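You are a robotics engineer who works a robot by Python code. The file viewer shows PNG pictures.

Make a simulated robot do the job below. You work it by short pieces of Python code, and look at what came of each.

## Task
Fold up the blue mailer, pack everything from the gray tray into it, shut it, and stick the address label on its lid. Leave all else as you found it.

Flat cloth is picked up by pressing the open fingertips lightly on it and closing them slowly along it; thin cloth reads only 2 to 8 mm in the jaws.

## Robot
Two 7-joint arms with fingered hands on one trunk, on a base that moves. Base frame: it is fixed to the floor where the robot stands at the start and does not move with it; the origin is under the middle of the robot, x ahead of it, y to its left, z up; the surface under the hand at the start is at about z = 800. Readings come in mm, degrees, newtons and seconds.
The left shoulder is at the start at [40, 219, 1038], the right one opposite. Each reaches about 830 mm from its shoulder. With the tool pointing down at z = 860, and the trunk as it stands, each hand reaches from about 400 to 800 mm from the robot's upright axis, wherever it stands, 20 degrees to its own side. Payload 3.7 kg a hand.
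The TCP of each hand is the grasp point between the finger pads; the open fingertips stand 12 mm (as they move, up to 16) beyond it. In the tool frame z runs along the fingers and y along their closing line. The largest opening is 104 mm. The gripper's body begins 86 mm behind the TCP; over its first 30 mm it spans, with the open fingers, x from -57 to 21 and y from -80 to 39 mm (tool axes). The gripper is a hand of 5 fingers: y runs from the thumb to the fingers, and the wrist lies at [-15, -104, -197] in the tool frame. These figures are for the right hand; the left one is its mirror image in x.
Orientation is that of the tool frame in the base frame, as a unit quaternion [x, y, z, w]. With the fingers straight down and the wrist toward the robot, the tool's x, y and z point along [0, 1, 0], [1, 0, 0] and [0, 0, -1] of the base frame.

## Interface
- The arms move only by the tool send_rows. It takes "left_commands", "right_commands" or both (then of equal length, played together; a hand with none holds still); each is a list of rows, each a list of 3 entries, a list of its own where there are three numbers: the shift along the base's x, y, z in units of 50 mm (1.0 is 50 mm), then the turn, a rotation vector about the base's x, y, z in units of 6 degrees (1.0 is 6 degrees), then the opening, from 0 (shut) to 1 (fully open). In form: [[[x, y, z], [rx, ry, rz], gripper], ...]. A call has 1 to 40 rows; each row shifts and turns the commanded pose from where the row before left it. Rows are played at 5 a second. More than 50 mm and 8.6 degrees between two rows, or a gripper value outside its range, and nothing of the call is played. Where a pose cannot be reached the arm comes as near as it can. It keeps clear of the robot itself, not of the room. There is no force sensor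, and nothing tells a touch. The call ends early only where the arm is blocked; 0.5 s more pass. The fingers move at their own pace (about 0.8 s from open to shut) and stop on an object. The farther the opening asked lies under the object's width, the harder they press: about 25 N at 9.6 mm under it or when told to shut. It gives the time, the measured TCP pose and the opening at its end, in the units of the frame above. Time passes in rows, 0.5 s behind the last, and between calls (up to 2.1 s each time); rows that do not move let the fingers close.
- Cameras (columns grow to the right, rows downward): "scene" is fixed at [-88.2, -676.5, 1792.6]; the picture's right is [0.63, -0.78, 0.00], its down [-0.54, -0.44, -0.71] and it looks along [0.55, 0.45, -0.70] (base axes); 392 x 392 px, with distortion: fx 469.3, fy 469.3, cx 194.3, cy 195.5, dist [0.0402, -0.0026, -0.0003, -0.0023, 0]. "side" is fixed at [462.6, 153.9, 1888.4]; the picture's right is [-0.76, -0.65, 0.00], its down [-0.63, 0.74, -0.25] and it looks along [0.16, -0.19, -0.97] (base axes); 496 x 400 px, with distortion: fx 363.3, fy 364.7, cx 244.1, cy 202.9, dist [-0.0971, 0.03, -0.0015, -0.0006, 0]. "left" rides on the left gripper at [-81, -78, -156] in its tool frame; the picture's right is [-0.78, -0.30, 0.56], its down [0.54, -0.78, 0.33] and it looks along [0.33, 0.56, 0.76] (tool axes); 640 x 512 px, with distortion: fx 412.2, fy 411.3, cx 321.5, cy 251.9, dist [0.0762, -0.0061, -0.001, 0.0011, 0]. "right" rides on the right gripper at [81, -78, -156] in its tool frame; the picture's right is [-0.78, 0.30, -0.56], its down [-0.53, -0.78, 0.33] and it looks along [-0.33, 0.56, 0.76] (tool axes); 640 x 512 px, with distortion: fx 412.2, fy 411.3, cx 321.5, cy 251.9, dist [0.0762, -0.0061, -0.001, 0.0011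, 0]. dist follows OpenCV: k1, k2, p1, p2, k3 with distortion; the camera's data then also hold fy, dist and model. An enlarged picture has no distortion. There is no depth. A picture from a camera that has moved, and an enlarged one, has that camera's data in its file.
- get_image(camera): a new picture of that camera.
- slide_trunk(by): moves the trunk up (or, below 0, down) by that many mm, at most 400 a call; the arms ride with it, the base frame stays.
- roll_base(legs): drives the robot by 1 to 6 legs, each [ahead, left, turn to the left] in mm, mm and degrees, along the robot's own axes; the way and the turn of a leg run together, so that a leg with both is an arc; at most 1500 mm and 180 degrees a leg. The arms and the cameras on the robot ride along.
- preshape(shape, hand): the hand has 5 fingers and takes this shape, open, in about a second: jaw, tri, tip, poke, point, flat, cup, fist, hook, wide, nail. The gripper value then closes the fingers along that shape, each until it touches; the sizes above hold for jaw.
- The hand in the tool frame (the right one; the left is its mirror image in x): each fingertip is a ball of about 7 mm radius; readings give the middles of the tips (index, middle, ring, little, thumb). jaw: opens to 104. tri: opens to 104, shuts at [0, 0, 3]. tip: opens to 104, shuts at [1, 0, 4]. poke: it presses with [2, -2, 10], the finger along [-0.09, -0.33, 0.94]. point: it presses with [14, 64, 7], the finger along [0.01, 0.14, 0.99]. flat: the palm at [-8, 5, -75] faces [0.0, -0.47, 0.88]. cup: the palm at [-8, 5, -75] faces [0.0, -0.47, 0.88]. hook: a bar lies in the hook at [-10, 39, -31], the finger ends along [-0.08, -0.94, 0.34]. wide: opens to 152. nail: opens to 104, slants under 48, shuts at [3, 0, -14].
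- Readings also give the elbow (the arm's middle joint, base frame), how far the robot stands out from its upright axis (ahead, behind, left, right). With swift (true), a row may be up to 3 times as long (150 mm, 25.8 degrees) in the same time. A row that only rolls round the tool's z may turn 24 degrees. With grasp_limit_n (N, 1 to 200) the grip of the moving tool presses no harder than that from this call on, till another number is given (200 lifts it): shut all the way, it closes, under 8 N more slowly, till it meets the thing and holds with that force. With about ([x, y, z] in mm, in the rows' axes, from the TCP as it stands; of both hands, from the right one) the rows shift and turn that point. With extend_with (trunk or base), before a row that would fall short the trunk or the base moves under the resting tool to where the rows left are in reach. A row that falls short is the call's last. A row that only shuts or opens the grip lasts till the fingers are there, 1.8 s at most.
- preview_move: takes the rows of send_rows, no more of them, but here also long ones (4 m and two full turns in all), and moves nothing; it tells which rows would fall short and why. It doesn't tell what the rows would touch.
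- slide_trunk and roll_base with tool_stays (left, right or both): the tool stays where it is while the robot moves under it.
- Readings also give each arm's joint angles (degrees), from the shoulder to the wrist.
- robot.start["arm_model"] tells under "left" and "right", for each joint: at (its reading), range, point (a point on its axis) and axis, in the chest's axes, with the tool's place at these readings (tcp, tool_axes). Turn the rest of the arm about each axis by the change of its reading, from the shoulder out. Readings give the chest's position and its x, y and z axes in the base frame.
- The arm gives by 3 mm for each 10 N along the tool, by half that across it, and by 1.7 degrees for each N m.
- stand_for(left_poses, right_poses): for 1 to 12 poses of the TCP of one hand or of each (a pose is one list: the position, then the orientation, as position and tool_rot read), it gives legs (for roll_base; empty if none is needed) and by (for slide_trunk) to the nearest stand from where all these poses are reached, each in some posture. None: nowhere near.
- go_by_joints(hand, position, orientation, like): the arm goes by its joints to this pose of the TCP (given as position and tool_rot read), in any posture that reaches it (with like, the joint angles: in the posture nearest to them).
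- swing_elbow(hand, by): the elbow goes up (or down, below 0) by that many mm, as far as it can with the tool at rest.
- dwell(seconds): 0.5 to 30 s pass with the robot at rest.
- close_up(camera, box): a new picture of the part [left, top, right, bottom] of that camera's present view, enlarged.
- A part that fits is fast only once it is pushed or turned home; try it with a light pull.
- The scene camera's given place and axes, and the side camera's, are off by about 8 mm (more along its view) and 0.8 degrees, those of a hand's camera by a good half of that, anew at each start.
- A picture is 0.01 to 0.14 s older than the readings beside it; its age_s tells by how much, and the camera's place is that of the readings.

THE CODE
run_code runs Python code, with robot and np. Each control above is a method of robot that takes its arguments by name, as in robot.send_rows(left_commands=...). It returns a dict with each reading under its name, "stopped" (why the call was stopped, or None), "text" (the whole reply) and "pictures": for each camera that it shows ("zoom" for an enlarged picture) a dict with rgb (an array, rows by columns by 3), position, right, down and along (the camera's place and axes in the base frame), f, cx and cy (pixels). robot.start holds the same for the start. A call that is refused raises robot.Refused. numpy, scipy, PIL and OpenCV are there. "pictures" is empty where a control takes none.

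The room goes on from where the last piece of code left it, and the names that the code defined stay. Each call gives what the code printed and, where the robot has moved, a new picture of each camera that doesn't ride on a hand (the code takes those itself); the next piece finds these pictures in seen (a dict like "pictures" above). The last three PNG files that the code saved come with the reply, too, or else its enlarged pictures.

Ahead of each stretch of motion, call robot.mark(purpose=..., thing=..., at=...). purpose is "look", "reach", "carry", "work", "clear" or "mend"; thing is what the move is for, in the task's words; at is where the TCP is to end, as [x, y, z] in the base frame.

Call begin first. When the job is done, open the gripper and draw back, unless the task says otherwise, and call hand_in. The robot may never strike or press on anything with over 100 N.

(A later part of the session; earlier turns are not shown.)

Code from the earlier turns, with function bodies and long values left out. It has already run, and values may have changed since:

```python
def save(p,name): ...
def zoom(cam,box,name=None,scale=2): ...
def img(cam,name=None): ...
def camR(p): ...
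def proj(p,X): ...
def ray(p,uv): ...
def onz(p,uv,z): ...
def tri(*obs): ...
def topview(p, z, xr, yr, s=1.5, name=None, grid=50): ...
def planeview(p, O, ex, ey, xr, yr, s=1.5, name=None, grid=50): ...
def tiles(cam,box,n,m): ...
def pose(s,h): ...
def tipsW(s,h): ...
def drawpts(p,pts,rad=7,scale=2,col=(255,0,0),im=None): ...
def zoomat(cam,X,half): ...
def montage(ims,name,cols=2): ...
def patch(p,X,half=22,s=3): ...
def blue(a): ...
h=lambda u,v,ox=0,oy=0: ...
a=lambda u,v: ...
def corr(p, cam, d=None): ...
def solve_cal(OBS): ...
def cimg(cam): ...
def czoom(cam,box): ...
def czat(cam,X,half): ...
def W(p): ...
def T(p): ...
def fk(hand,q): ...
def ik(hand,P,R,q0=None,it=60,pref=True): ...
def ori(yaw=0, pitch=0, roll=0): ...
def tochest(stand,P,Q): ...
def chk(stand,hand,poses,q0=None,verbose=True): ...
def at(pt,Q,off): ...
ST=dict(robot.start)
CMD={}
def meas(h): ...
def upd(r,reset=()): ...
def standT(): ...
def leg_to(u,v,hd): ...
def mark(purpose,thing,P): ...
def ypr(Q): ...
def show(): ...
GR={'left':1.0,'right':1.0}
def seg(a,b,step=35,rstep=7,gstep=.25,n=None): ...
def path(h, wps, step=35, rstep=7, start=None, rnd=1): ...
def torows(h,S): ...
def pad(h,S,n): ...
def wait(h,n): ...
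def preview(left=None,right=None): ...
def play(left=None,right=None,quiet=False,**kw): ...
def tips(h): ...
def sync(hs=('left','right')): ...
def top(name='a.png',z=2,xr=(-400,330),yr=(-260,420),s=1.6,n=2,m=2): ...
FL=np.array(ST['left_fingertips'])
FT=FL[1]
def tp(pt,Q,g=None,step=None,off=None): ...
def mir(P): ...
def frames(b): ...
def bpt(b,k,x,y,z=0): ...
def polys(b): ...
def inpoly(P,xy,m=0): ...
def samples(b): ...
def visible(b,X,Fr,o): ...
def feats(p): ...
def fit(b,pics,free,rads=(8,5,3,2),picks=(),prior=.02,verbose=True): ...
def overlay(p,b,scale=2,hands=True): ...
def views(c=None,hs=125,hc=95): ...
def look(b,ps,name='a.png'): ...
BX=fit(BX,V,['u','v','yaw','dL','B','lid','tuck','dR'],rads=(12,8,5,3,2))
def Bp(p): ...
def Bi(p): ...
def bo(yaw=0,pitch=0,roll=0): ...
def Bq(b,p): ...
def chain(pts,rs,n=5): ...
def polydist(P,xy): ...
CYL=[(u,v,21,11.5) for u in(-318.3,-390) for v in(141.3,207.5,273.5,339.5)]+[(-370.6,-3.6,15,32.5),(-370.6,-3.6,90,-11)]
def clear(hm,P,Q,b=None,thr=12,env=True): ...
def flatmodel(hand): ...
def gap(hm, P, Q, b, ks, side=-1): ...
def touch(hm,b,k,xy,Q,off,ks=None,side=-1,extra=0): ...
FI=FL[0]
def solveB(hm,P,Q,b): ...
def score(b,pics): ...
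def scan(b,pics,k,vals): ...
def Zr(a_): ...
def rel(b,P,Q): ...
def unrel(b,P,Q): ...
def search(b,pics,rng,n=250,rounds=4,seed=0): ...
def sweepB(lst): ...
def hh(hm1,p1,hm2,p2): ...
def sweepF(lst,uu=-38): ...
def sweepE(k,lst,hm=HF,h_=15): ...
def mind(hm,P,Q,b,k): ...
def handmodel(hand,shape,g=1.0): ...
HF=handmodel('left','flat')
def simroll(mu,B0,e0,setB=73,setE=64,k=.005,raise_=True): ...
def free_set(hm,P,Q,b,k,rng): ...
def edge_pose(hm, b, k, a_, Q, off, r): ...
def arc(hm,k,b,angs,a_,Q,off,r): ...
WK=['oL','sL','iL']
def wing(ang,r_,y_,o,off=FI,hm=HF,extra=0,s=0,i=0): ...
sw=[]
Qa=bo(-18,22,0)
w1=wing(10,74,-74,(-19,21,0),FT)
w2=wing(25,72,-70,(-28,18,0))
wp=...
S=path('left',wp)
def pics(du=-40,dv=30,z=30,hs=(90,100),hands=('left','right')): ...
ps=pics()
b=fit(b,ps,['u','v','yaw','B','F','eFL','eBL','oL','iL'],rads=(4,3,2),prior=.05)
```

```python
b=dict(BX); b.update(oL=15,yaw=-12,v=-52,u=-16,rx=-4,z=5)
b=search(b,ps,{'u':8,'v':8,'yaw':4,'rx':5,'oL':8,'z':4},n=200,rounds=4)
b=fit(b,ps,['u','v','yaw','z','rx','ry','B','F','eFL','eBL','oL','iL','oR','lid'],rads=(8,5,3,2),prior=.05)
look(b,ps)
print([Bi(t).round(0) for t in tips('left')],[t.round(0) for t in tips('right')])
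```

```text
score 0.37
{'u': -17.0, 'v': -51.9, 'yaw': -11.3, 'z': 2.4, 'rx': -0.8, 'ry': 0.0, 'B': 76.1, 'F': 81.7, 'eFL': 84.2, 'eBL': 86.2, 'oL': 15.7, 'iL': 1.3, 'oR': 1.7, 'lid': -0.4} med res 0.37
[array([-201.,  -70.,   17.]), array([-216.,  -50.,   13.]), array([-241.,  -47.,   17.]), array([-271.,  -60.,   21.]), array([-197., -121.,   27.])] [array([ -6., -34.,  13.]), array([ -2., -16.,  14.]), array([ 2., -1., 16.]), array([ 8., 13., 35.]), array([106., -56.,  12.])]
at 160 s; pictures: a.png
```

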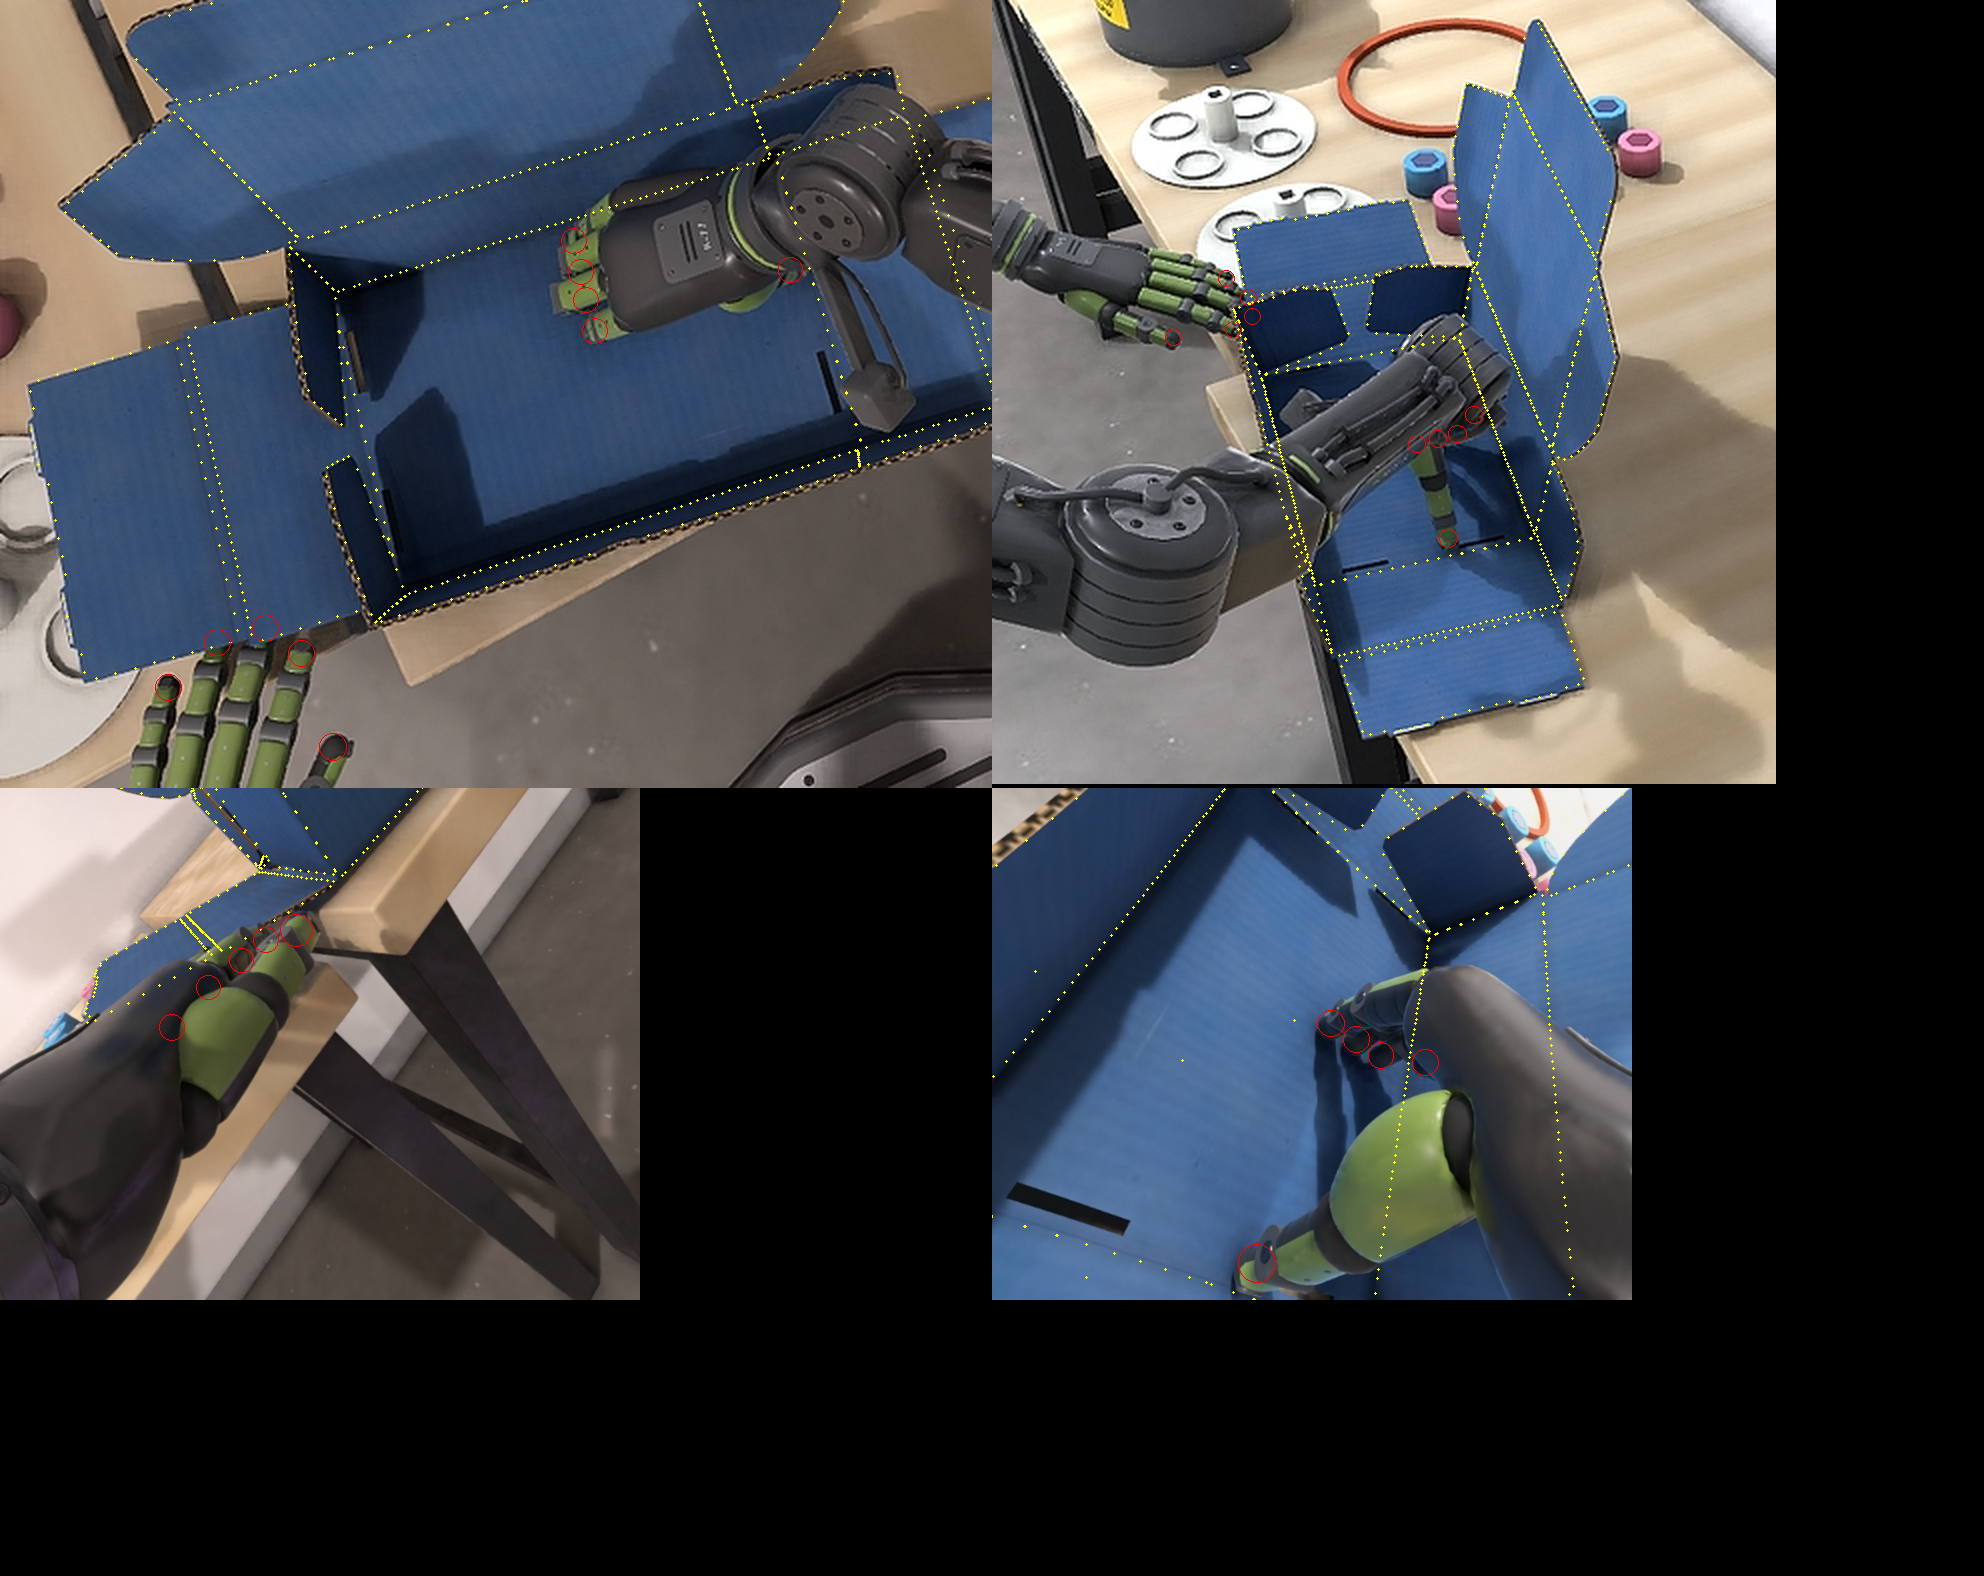

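```python
BX.update(b); BX.update(iL=0,oR=0)
R,t=frames(BX)['oL']; print([((x-t)@R).round(1) for x in tips('left')])
BX.update(z=0.5,rx=0,ry=0)
sw=[]
for ang,r_,y_,o in ((26,78,-77,(-27,17,0)),(38,76,-75,(-36,15,0)),(50,73,-72,(-48,12,0)),(62,70,-68,(-60,9,0)),(74,67,-64,(-72,5,0)),(84,65,-60,(-82,2,0)),(91,64,-58,(-88,0,0))):
    P,Q,bb=wing(ang,r_,y_,o,FT); sw.append((P,Q)); R,t=frames(bb)['oL']
    print(ang,Bi(P+Q.apply(FT)).round(0),[((P+Q.apply(x)-t)@R).round(0) for x in FL[:3]],clear(HF,P,Q,bb,thr=6))
chk(standT(),'left',[(i,s_) for i,s_ in enumerate(sw)],np.array(ST['left_joint angles']))
```

```text
[array([-188.3,  -99.1,   -3.1]), array([-203.9,  -80.5,  -11.2]), array([-228.8,  -79.9,  -14.9]), array([-257.4,  -94.9,  -18.6]), array([-182.8, -149.7,    8.1])]
26 [-207.  -77.   27.] [array([-198.,  -97.,    1.]), array([-210.,  -77.,  -10.]), array([-233.,  -76.,  -18.])] ['index/oL+ 3', 'middle/oL- 1', 'middle/sL- -0', 'middle/iL- 0']
38 [-197.  -75.   42.] [array([-201.,  -97.,    2.]), array([-208.,  -75.,   -9.]), array([-228.,  -70.,  -21.])] ['index/oL+ 3', 'middle/oL- 0', 'middle/sL- 0', 'middle/iL- 0']
50 [-185.  -72.   52.] [array([-204.,  -96.,    1.]), array([-205.,  -72.,   -8.]), array([-222.,  -62.,  -23.])] ['index/oL+ 1', 'middle/oL- 0', 'middle/sL- 1', 'middle/iL- 2']
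62 [-174.  -68.   59.] [array([-206.,  -93.,   -5.]), array([-202.,  -68.,  -10.]), array([-215.,  -54.,  -25.])] ['index/oL- 0', 'middle/oL- 2', 'index/sL- 4', 'middle/sL- 5']
74 [-158.  -64.   64.] [array([-206.,  -89.,   -9.]), array([-199.,  -64.,   -8.]), array([-208.,  -46.,  -22.])] ['index/oL- 1', 'middle/oL- 0', 'index/sL- 4', 'middle/sL- 5']
84 [-147.  -60.   66.] [array([-204.,  -84.,  -14.]), array([-197.,  -60.,   -8.]), array([-203.,  -40.,  -20.])] ['index/oL- 5', 'middle/oL- -0']
91 [-139.  -58.   66.] [array([-203.,  -81.,  -17.]), array([-196.,  -58.,   -8.]), array([-201.,  -36.,  -18.])] ['middle/eFL- -2', 'ring/eFL- 5', 'middle/oL- -0']
left 0 err 0.0 margin 31 [-17.  47.  -5. 113.  62. -34. -25.] elbow [  -7.  450. -214.] wrist [ 271.  364. -251.]
left 1 err 0.0 margin 34 [-10.  56. -11. 110.  78. -36. -35.] elbow [  26.  480. -182.] wrist [ 300.  383. -228.]
left 2 err 0.0 margin 41 [  2.  56. -15. 103.  89. -50. -49.] elbow [  63.  480. -180.] wrist [ 345.  399. -204.]
left 3 err 0.0 margin 49 [ 16.  54. -21.  95.  93. -64. -59.] elbow [ 109.  471. -181.] wrist [ 395.  405. -185.]
left 4 err 0.0 margin 43 [ 33.  53. -36.  86.  97. -72. -67.] elbow [ 162.  465. -160.] wrist [ 446.  393. -164.]
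left 5 err 0.0 margin 38 [ 47.  50. -50.  78. 101. -77. -75.] elbow [ 206.  453. -136.] wrist [ 489.  377. -151.]
left 6 err 0.0 margin 37 [ 55.  48. -59.  73. 104. -78. -80.] elbow [ 231.  442. -119.] wrist [ 512.  362. -143.]
at 160 s; pictures: none, as the robot has not moved
```

```python
sw=[]
for ang,r_,y_,o in ((26,77,-79,(-26,17,5)),(38,75,-77,(-35,15,11)),(50,73,-73,(-47,12,14)),(62,70,-68,(-60,9,12)),(74,68,-63,(-72,5,8)),(82,67,-59,(-80,2,4)),(87,66,-56,(-86,0,0))):
    P,Q,bb=wing(ang,r_,y_,o,FT); sw.append((P,Q)); R,t=frames(bb)['oL']
    print(ang,[((P+Q.apply(x)-t)@R).round(0) for x in FL[:3]],clear(HF,P,Q,bb,thr=5))
S=wait('left',1)+path('left',[(P,Q,1,22) for P,Q in sw],rstep=6.5,rnd=0)
Sr=path('right',[(CMD['right'][0]+[-1.5,2,-3],None,None,20)])
r=preview(left=S,right=Sr)
if 'every row' in r['text']:
    mark('work','left side wall of the mailer',S[-1][0])
    play(left=S,right=Sr)
    ps=pics()
    b=dict(BX); b.update(oL=86,eFL=89,eBL=89)
    b=search(b,ps,{'u':6,'v':8,'yaw':4,'oL':6},n=120,rounds=3)
    b=fit(b,ps,['u','v','yaw','z','B','F','eFL','eBL','oL','iL'],rads=(6,4,3,2),prior=.05)
    look(b,ps)
```

```text
26 [array([-195.,  -99.,   -1.]), array([-209.,  -79.,  -10.]), array([-232.,  -79.,  -16.])] ['index/oL- 4', 'middle/oL- -0', 'middle/sL- 0', 'middle/iL- 1']
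38 [array([-197.,  -99.,   -1.]), array([-207.,  -77.,   -9.]), array([-229.,  -73.,  -18.])] ['index/oL- 5', 'middle/oL- 0', 'middle/sL- 0', 'middle/iL- 2']
50 [array([-199.,  -97.,   -2.]), array([-205.,  -73.,   -8.]), array([-225.,  -65.,  -19.])] ['index/oL- 3', 'middle/oL- 0', 'middle/sL- 1', 'middle/iL- 1']
62 [array([-201.,  -94.,   -5.]), array([-202.,  -68.,   -8.]), array([-218.,  -55.,  -21.])] ['index/oL- 1', 'middle/oL- -0', 'middle/sL- 3']
74 [array([-204.,  -89.,   -9.]), array([-200.,  -63.,   -8.]), array([-212.,  -46.,  -21.])] ['index/oL- 1', 'middle/oL- -0', 'middle/sL- 5']
82 [array([-205.,  -84.,  -13.]), array([-199.,  -59.,   -8.]), array([-207.,  -39.,  -20.])] ['index/oL- 5', 'middle/oL- -0']
87 [array([-206.,  -80.,  -16.]), array([-198.,  -56.,   -8.]), array([-204.,  -35.,  -18.])] ['middle/eFL- 2', 'middle/oL- -0']
preview 14 every row is in reach
left fingertips at the last pose, as now bent (base frame): [[640.0, 400.0, 873.0], [656.0, 381.0, 866.0], [679.0, 377.0, 872.0], [709.0, 386.0, 884.0], [634.0, 447.0, 895.0]]
right fingertips at the last pose, as now bent (base frame): [[637.0, 211.0, 801.0], [652.0, 201.0, 801.0], [664.0, 192.0, 804.0], [676.0, 181.0, 822.0], [576.0, 115.0, 803.0]]
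left P [-275.1  -76.3   50.6] ypr [-97.6   0.5  -0.5] w 0.1 flat dev [0.8 0.1 1.9] 0.7deg q [44, 41, -35, 73, 89, -90, -77]
right P [ 50.6 -41.8  14.6] ypr [76.1  1.2 -0.2] w 89.4 jaw dev [-2.1  2.7 10.1] 2.2deg q [68, 25, -84, 63, 105, -52, -56]
stand [ -54.9 -586.4   -4.8  149.6] t 163.5
score 0.42
{'u': -18.0, 'v': -52.4, 'yaw': -11.2, 'z': -0.8, 'B': 76.2, 'F': 80.9, 'eFL': 95.4, 'eBL': 94.3, 'oL': 92.1, 'iL': -1.0} med res 0.39
at 164 s; pictures: scene, side, a.png
```

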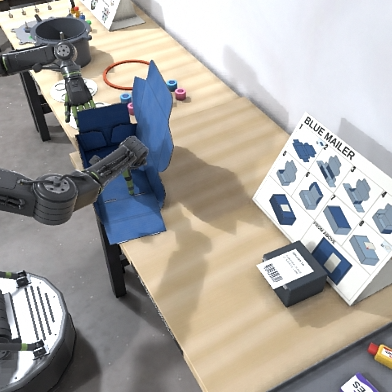

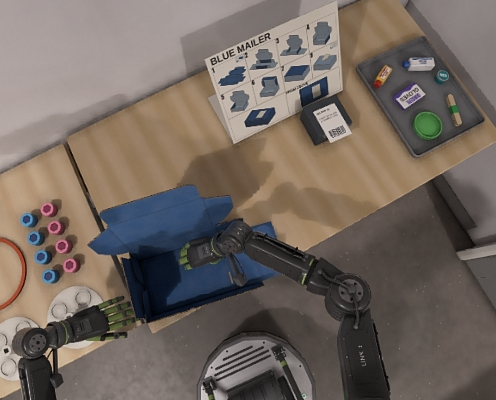

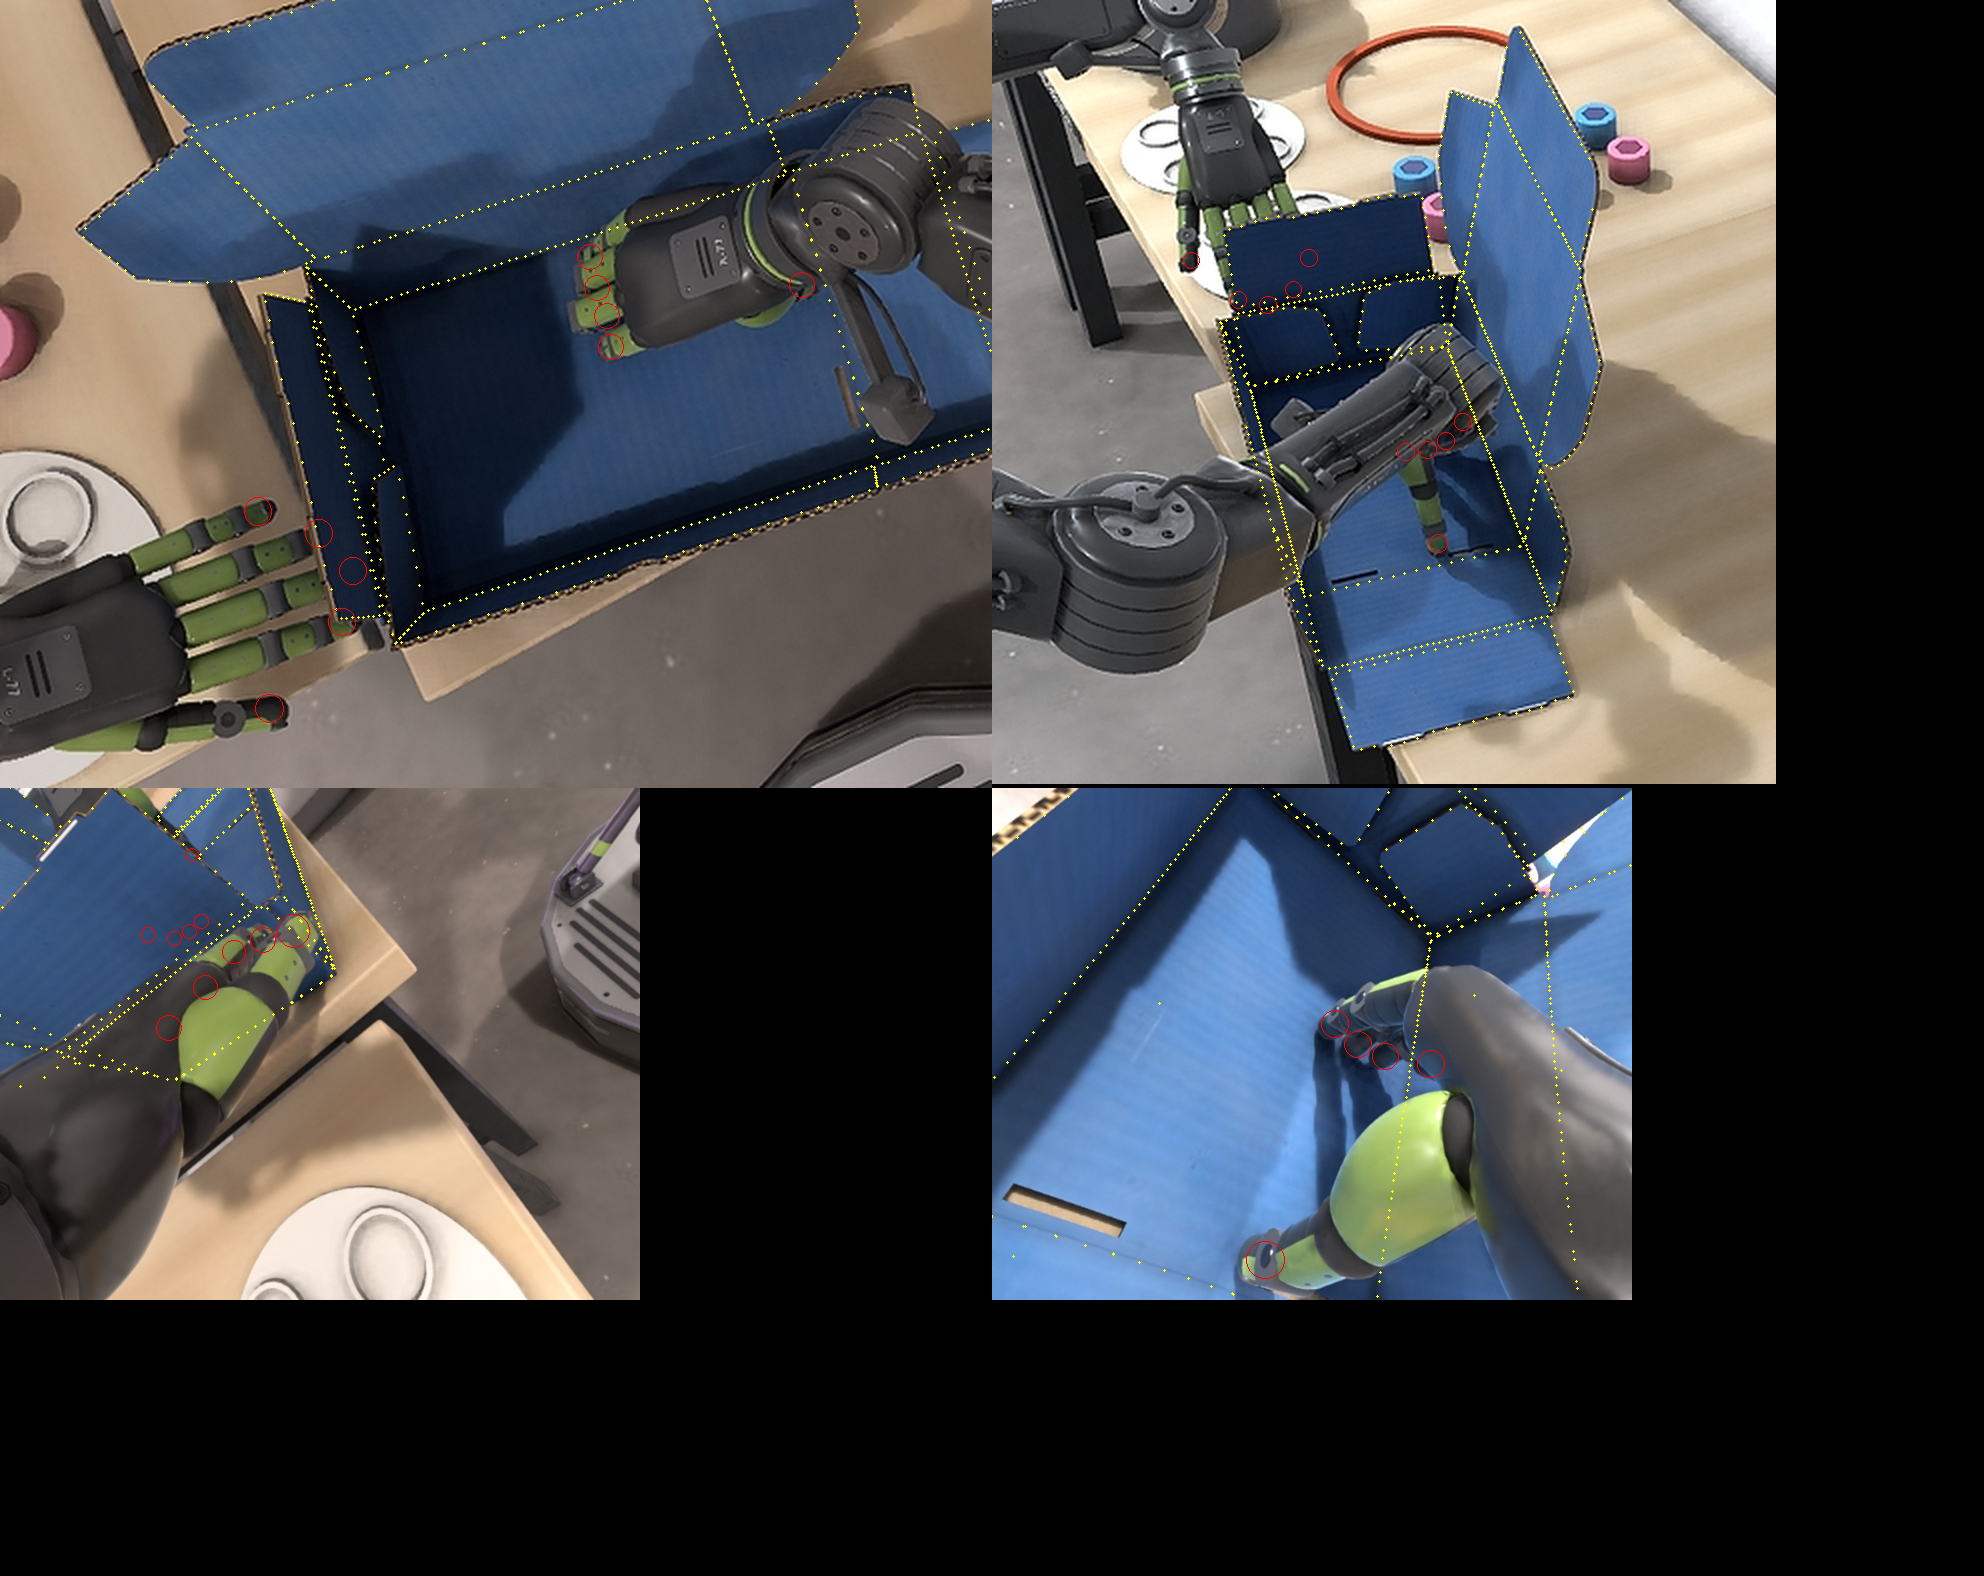

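```python
BX.update(b); BX.update(z=0,iL=0)
def jaw(hand,g): return handmodel(hand,'jaw',g)
def pinch_pose(f,t_,y,hand='left',roll=0,yaw=None):
    # f, t_: (u,z) of middle fingertip and thumb tip in the box frame; y: v of the thumb; fingers on the inner side
    sx=1 if hand=='left' else -1
    d=np.array(f,float)-np.array(t_,float); sep=np.hypot(*d); g=float(np.clip((sep-15)/104,0,1))
    pitch=np.degrees(np.arctan2(d[1],sx*d[0]))+np.degrees(np.arctan2(1.5,sep))
    Q=bo(-90*sx if yaw is None else yaw,pitch,roll)
    P=Bp([f[0],y+11,f[1]])-Q.apply([11*sx,7+52*g,4])
    return P,Q,g
def rollstate(phi,o=90,side='L'): return {**BX,'o'+side:o,'s'+side:phi/2,'i'+side:phi/2}
def fpt(phi,r_,o=90,side='L'):
    sg=-1 if side=='L' else 1
    p=Bi(bpt(rollstate(phi,o,side),'i'+side,sg*(217+r_),0,-8.25)); return p[[0,2]]
ro=[]
for phi,o,r_,t_ in ((0,75,45,None),(10,90,48,None),(35,90,50,None),(60,90,52,(-168,78)),(80,90,54,(-149,64)),(95,89,55,(-144,57)),(115,88,56,(-144,48)),(135,88,57,(-144,38)),(155,88,58,(-143,28)),(170,89,58,(-142,23))):
    f=fpt(phi,r_,o)
    if t_ is None: L_={0:119,10:115,35:103}[phi]; pt_={0:16,10:22,35:24}[phi]; t_=f-L_*np.array([np.cos(np.radians(pt_)),np.sin(np.radians(pt_))])
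    P,Q,g=pinch_pose(f,t_,-22); ro.append((P,Q,g)); bb=rollstate(phi,o)
    print(phi,f.round(0),np.round(t_),'g %.2f'%g,ypr(Q),[c for c in clear(jaw('left',g),P,Q,bb,thr=7) if '/e' not in c],hh(jaw('left',g),(P,Q),jaw('right',.9),meas('right')))
chk(standT(),'left',[(i,s_[:2]) for i,s_ in enumerate(ro)],np.array(ST['left_joint angles']))
P,Q=meas('left')
for o in (55,60,65,70): print(o,clear(jaw('left',1),P,Q,rollstate(0,o),thr=6))
```

```text
0 [-174.  125.] [-288.   92.] g 1.00 [-101.2   16.7    0. ] ['index/iL- 0', 'middle/iL- -2', 'ring/iL- -1', 'little/iL- 3'] ring-middle 181
10 [-131.  135.] [-238.   92.] g 0.96 [-101.2   22.7    0. ] ['index/iL- -0', 'middle/iL- -0', 'ring/iL- 1'] ring-middle 148
35 [-108.  132.] [-202.   90.] g 0.85 [-101.2   24.8    0. ] ['index/iL- -0', 'middle/iL- 0', 'ring/iL- 3'] ring-middle 128
60 [-88. 119.] [-168   78] g 0.72 [-101.2   27.8    0. ] ['index/iL- -0', 'middle/iL- -0', 'ring/iL- 4'] ring-middle 104
80 [-76. 102.] [-149   64] g 0.65 [-101.2   28.8    0. ] ['index/iL- -0', 'middle/iL- -0', 'ring/iL- 4'] ring-middle 86
95 [-73.  89.] [-144   57] g 0.60 [-101.2   25.3    0. ] ['thumb/oL- 1', 'thumb/sL- 7', 'index/iL- -0', 'middle/iL- -0', 'ring/iL- 4'] ring-middle 78
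115 [-75.  69.] [-144   48] g 0.55 [-101.2   18.2    0. ] ['thumb/oL- 0', 'thumb/sL- 5', 'index/iL- -0', 'middle/iL- -0', 'ring/iL- 4'] ring-middle 73
135 [-82.  50.] [-144   38] g 0.47 [-101.2   12.     0. ] ['thumb/oL- 1', 'thumb/sL- 5', 'index/iL- -0', 'middle/iL- 0', 'ring/iL- 3'] ring-middle 75
155 [-95.  34.] [-143   28] g 0.32 [-101.2    8.4   -0. ] ['thumb/oL- 0', 'thumb/sL- 7', 'index/iL- -0', 'middle/iL- -0', 'ring/iL- 2'] ring-middle 77
170 [-108.   25.] [-142   23] g 0.18 [-101.2    6.3   -0. ] ['thumb/oL- -0', 'index/iL- -0', 'middle/iL- -0', 'ring/iL- 1', 'little/iL- 3'] middle-middle 82
left 0 err 0.0 margin 23 [ 63.  38. -53.  49. 115. -92. -91.] elbow [ 276.  401. -109.] wrist [ 569.  394. -117.]
left 1 err 0.0 margin 25 [ 58.  35. -46.  54. 115. -90. -87.] elbow [ 273.  389. -130.] wrist [ 566.  364. -130.]
left 2 err 0.0 margin 27 [ 55.  33. -43.  57. 114. -88. -85.] elbow [ 272.  379. -144.] wrist [ 563.  340. -139.]
left 3 err 0.0 margin 28 [ 52.  29. -40.  57. 112. -87. -85.] elbow [ 270.  364. -161.] wrist [ 561.  320. -161.]
left 4 err 0.0 margin 29 [ 50.  27. -39.  56. 111. -86. -86.] elbow [ 269.  353. -172.] wrist [ 559.  307. -179.]
left 5 err 0.0 margin 31 [ 51.  27. -41.  57. 109. -84. -85.] elbow [ 270.  353. -171.] wrist [ 558.  295. -178.]
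left 6 err 0.0 margin 35 [ 52.  28. -47.  60. 105. -80. -82.] elbow [ 273.  357. -163.] wrist [ 556.  278. -171.]
left 7 err 0.0 margin 37 [ 54.  29. -52.  61. 102. -78. -80.] elbow [ 277.  359. -157.] wrist [ 554.  263. -169.]
left 8 err 0.0 margin 38 [ 55.  29. -55.  61. 101. -77. -79.] elbow [ 279.  359. -154.] wrist [ 554.  258. -174.]
left 9 err 0.0 margin 39 [ 56.  29. -57.  61. 100. -76. -79.] elbow [ 280.  360. -151.] wrist [ 554.  257. -176.]
55 ['middle/oL- 2', 'ring/oL- 5', 'index/sL- 4', 'middle/sL- -2', 'ring/sL- 2', 'little/sL- 5', 'index/iL- -8', 'middle/iL+ -8', 'ring/iL- -10', 'little/iL- -5', 'palm/iL- -11']
60 ['middle/sL- 4', 'index/iL- 3', 'middle/iL- -8', 'ring/iL- -0', 'palm/iL- 3']
65 ['middle/iL- 1']
70 []
at 164 s; pictures: none, as the robot has not moved
```

```python
S=path('left',[(P,Q,g,st) for (P,Q,g),st in zip(ro[:5],(28,24,16,13,11))],rnd=1)
r=preview(left=S)
if 'every row' in r['text']:
    mark('work','left inner wall of the mailer',S[-1][0])
    upd(robot.preshape(shape='jaw',hand='left')); GR['left']=1
    play(left=S)
    ps=pics()
    b=rollstate(80)
    b=search(b,ps,{'u':4,'v':4,'yaw':2,'oL':5,'sL':20,'iL':20,'B':5},n=150,rounds=3)
    b=fit(b,ps,['u','v','yaw','B','F','eFL','eBL','oL','sL','iL'],rads=(5,3,2),prior=.05)
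    look(b,ps)
```

```text
preview 12 every row is in reach
left fingertips at the last pose, as now bent (base frame): [[619.0, 283.0, 953.0], [631.0, 261.0, 953.0], [656.0, 257.0, 953.0], [688.0, 267.0, 953.0], [620.0, 335.0, 954.0]]
left P [-132.3  -52.9   87.5] ypr [-101.    29.    -0.2] w 66.7 jaw dev [ 1.4 -0.9  1.3] 0.4deg q [47, 23, -28, 56, 101, -91, -84]
right P [ 51.4 -42.4  14. ] ypr [76.1  1.2 -0.2] w 89.7 jaw dev [-1.3  2.1  9.5] 2.2deg q [68, 25, -84, 63, 105, -52, -56]
stand [ -54.9 -586.4   -4.8  150.4] t 170.2
score 0.45
{'u': -18.0, 'v': -52.6, 'yaw': -11.2, 'B': 77.6, 'F': 80.5, 'eFL': 96.6, 'eBL': 93.4, 'oL': 93.2, 'sL': 56.4, 'iL': 17.0} med res 0.40
at 171 s; pictures: scene, side, a.png
```

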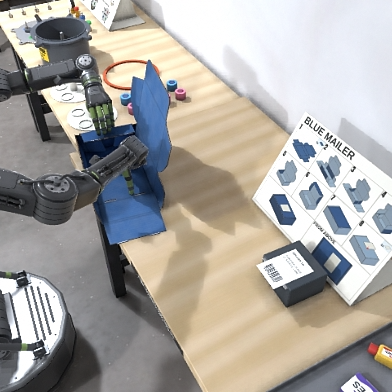

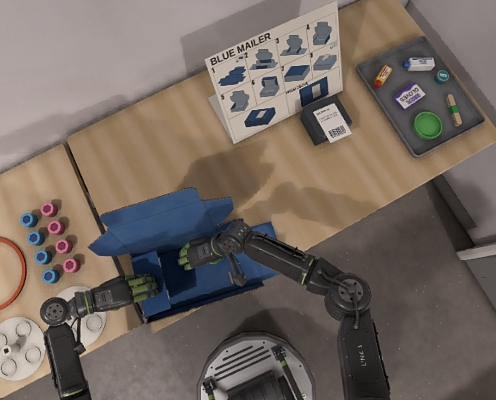

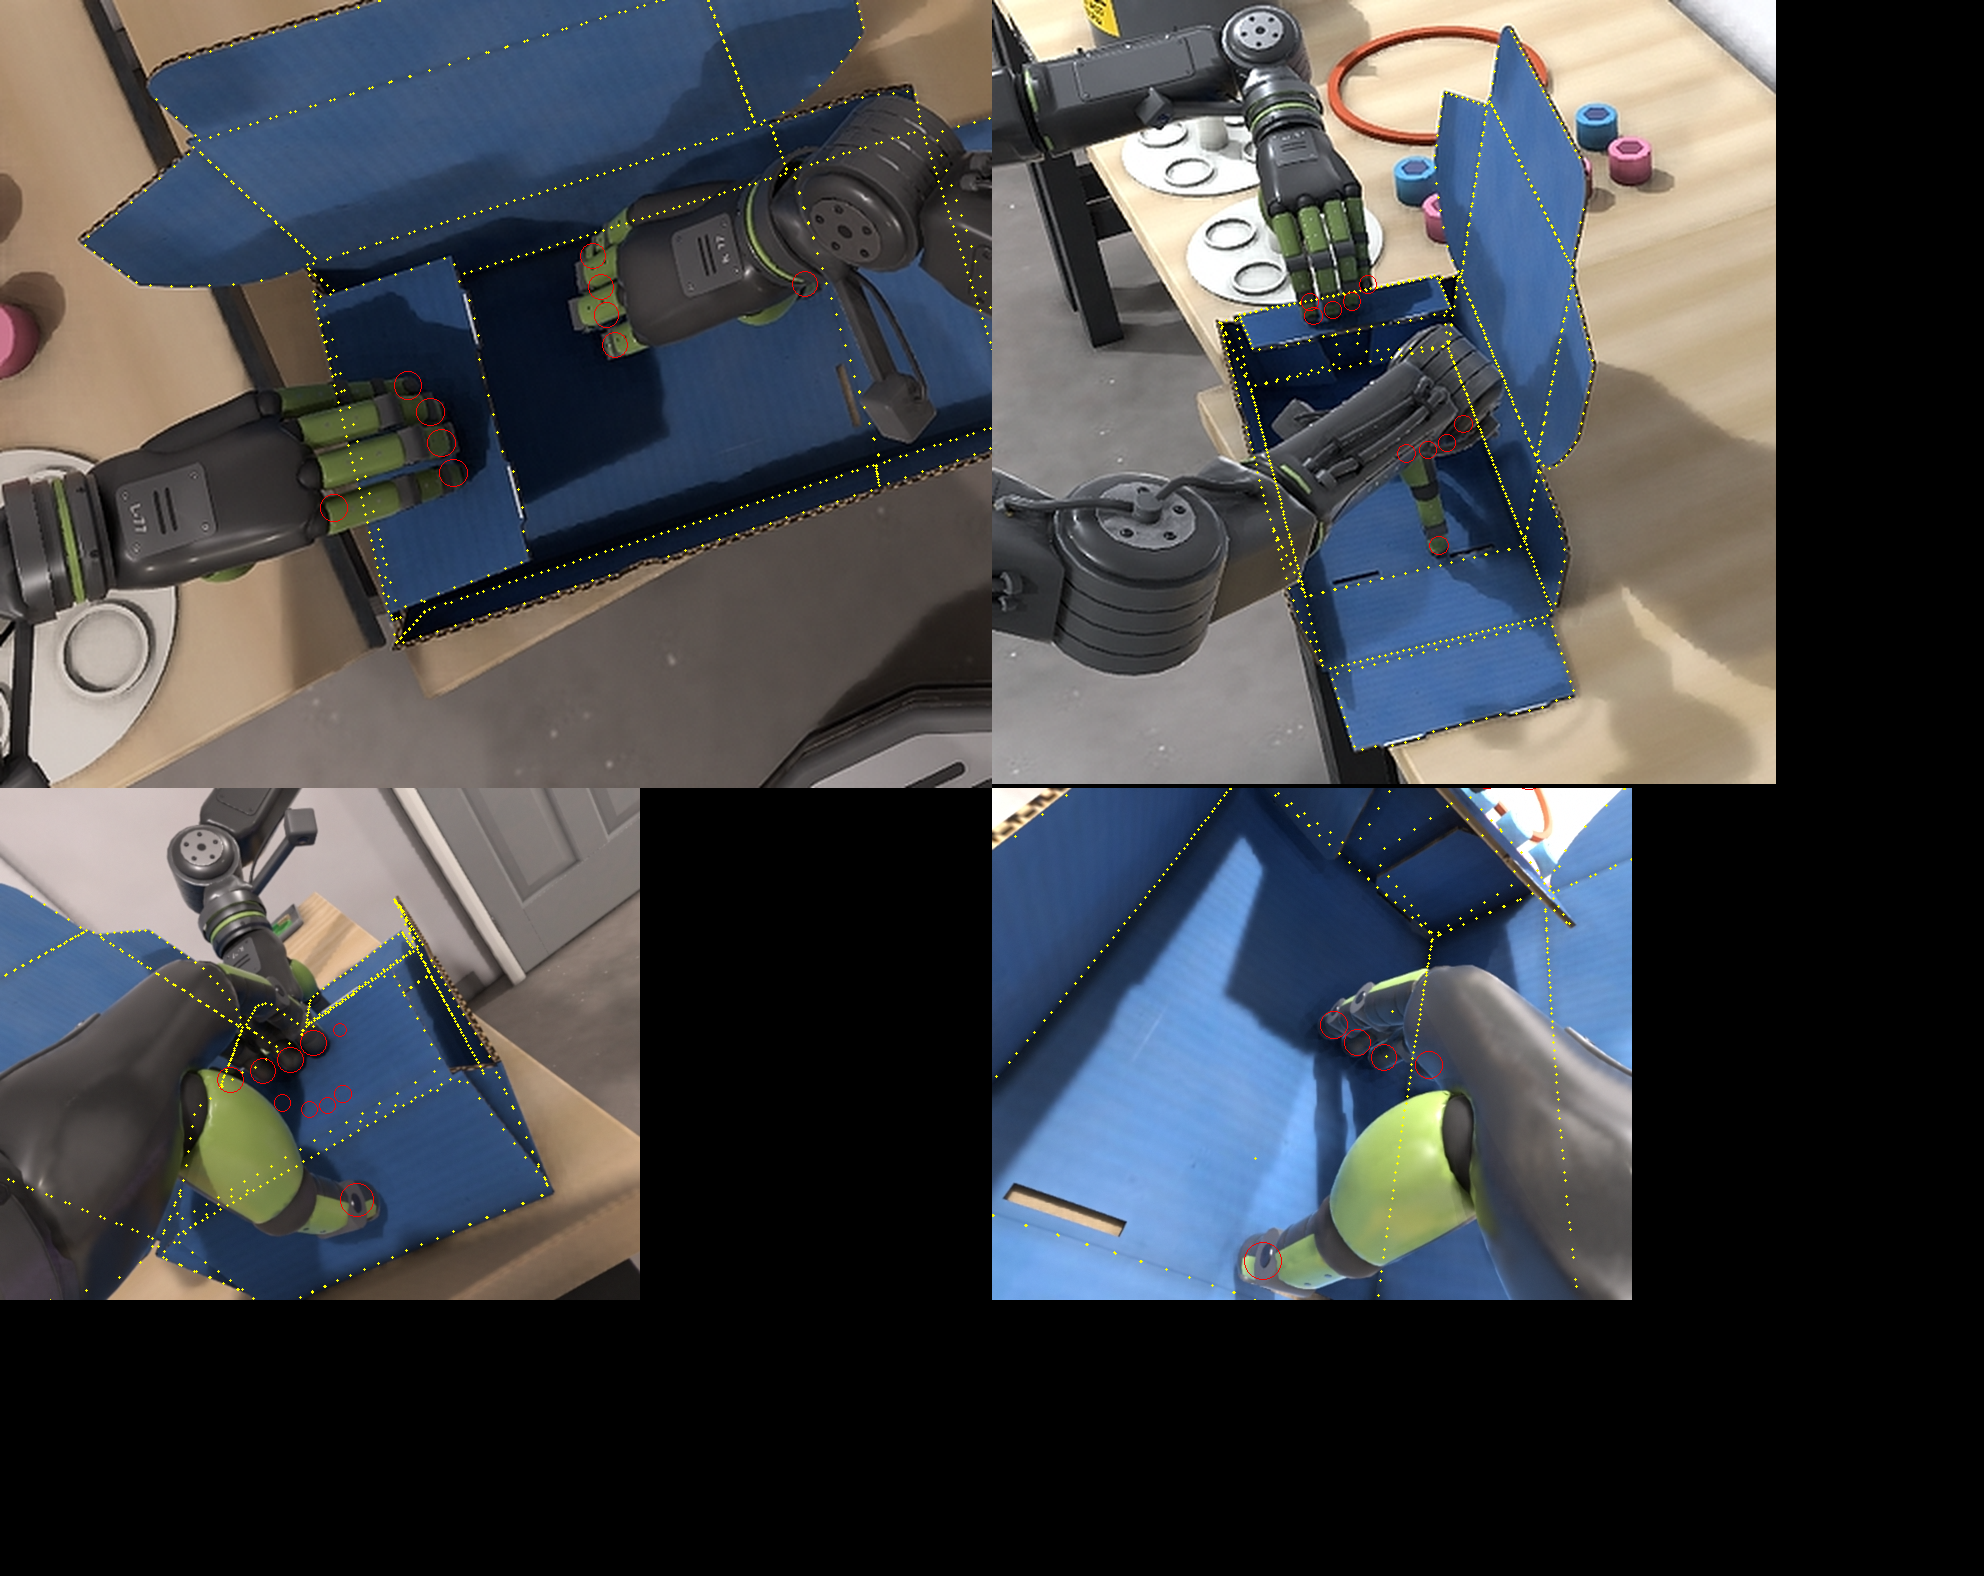

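```python
BX.update({k:b[k] for k in ('u','v','yaw','B','F','eFL','eBL')})
S=[]
for phi,o,r_,t_ in ((93,91,55,(-144,58)),(106,90,55.5,(-143,52)),(118,89,56,(-143,46)),(130,89,57,(-143,40)),(141,89,57.5,(-143,35)),(151,89,58,(-143,30))):
    P,Q,g=pinch_pose(fpt(phi,r_,o),t_,-22); S.append((P,Q,g)); print(phi,round(g,3))
g_=GR['left']; S2=[]
for P,Q,g in S:
    if g_-g>=.031: g_=g
    S2.append((P,Q,g_))
play(left=S2)
ps=pics()
b=rollstate(151)
b=search(b,ps,{'u':3,'v':3,'yaw':2,'oL':5,'sL':20,'iL':20,'B':6},n=150,rounds=3)
b=fit(b,ps,['u','v','yaw','B','F','oL','sL','iL'],rads=(5,3,2),prior=.05)
look(b,ps); print([Bi(t).round(0) for t in tips('left')])
```

```text
93 0.621
106 0.584
118 0.541
130 0.492
141 0.427
151 0.357
STOPPED stopped in row 6 (left hand): the arm was blocked; the commanded pose is now the measured one
time_s: 174.5
left_position: [669.5, 328.7, 880.6]
left_tool_rot: [0.948, -0.279, -0.035, 0.151]
left_gripper_width: 50.3
left_shape: jaw
left_fingertips: [[-7.3, 32.9, 3.9], [11.2, 34.0, 2.2], [26.4, 28.2, -0.3], [43.4, 31.4, -12.6], [-1.2, -30.6, 3.7]]
left_joint angles: [49.8, 23.7, -34.3, 61.8, 94.4, -87.2, -78.8]
left_elbow: [538.7, 639.7, 1009.0]
right_position: [612.3, 158.2, 815.4]
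right_tool_rot: [0.305, 0.952, 0.011, 0.008]
right_gripper_width: 98.0
right_shape: jaw
right_fingertips: [[6.3, 57.0, 2.9], [-10.8, 56.7, 3.9], [-27.3, 57.2, 0.0], [-42.4, 55.5, -18.4], [1.2, -57.4, 2.8]]
right_joint angles: [67.6, 25.4, -84.0, 63.6, 104.8, -51.1, -56.0]
right_elbow: [277.0, 20.0, 1076.3]
left joints allow a turn about the tool's z of: [60.0, -240.0]
trunk travel left (down, up): [-425.0, 46.0]
robot x, y, heading: [142.2, 457.5, -26.1]
stands out: [619.0, 326.0, 411.0, 406.0]
chest p
left P [-125.7  -48.    80.6] ypr [-101.4   17.8    1. ] w 50.3 jaw dev [11.4  3.4 44.6] 10.1deg q [50, 24, -34, 62, 94, -87, -79]
right P [ 54.  -39.6  15.4] ypr [75.7  1.5 -0.5] w 98.0 jaw dev [ 1.3  4.9 10.9] 2.5deg q [68, 25, -84, 64, 105, -51, -56]
stand [ -54.7 -586.2   -4.9  149.5] t 174.5
score 0.44
{'u': -16.0, 'v': -49.4, 'yaw': -11.0, 'B': 81.2, 'F': 81.7, 'oL': 92.2, 'sL': 63.0, 'iL': 123.0} med res 0.39
[array([-74., -24.,  87.]), array([-73.,  -6.,  89.]), array([-80.,  10.,  90.]), array([-80.,  26., 103.]), array([-135.,  -17.,   68.])]
at 174 s; pictures: scene, side, a.png
```

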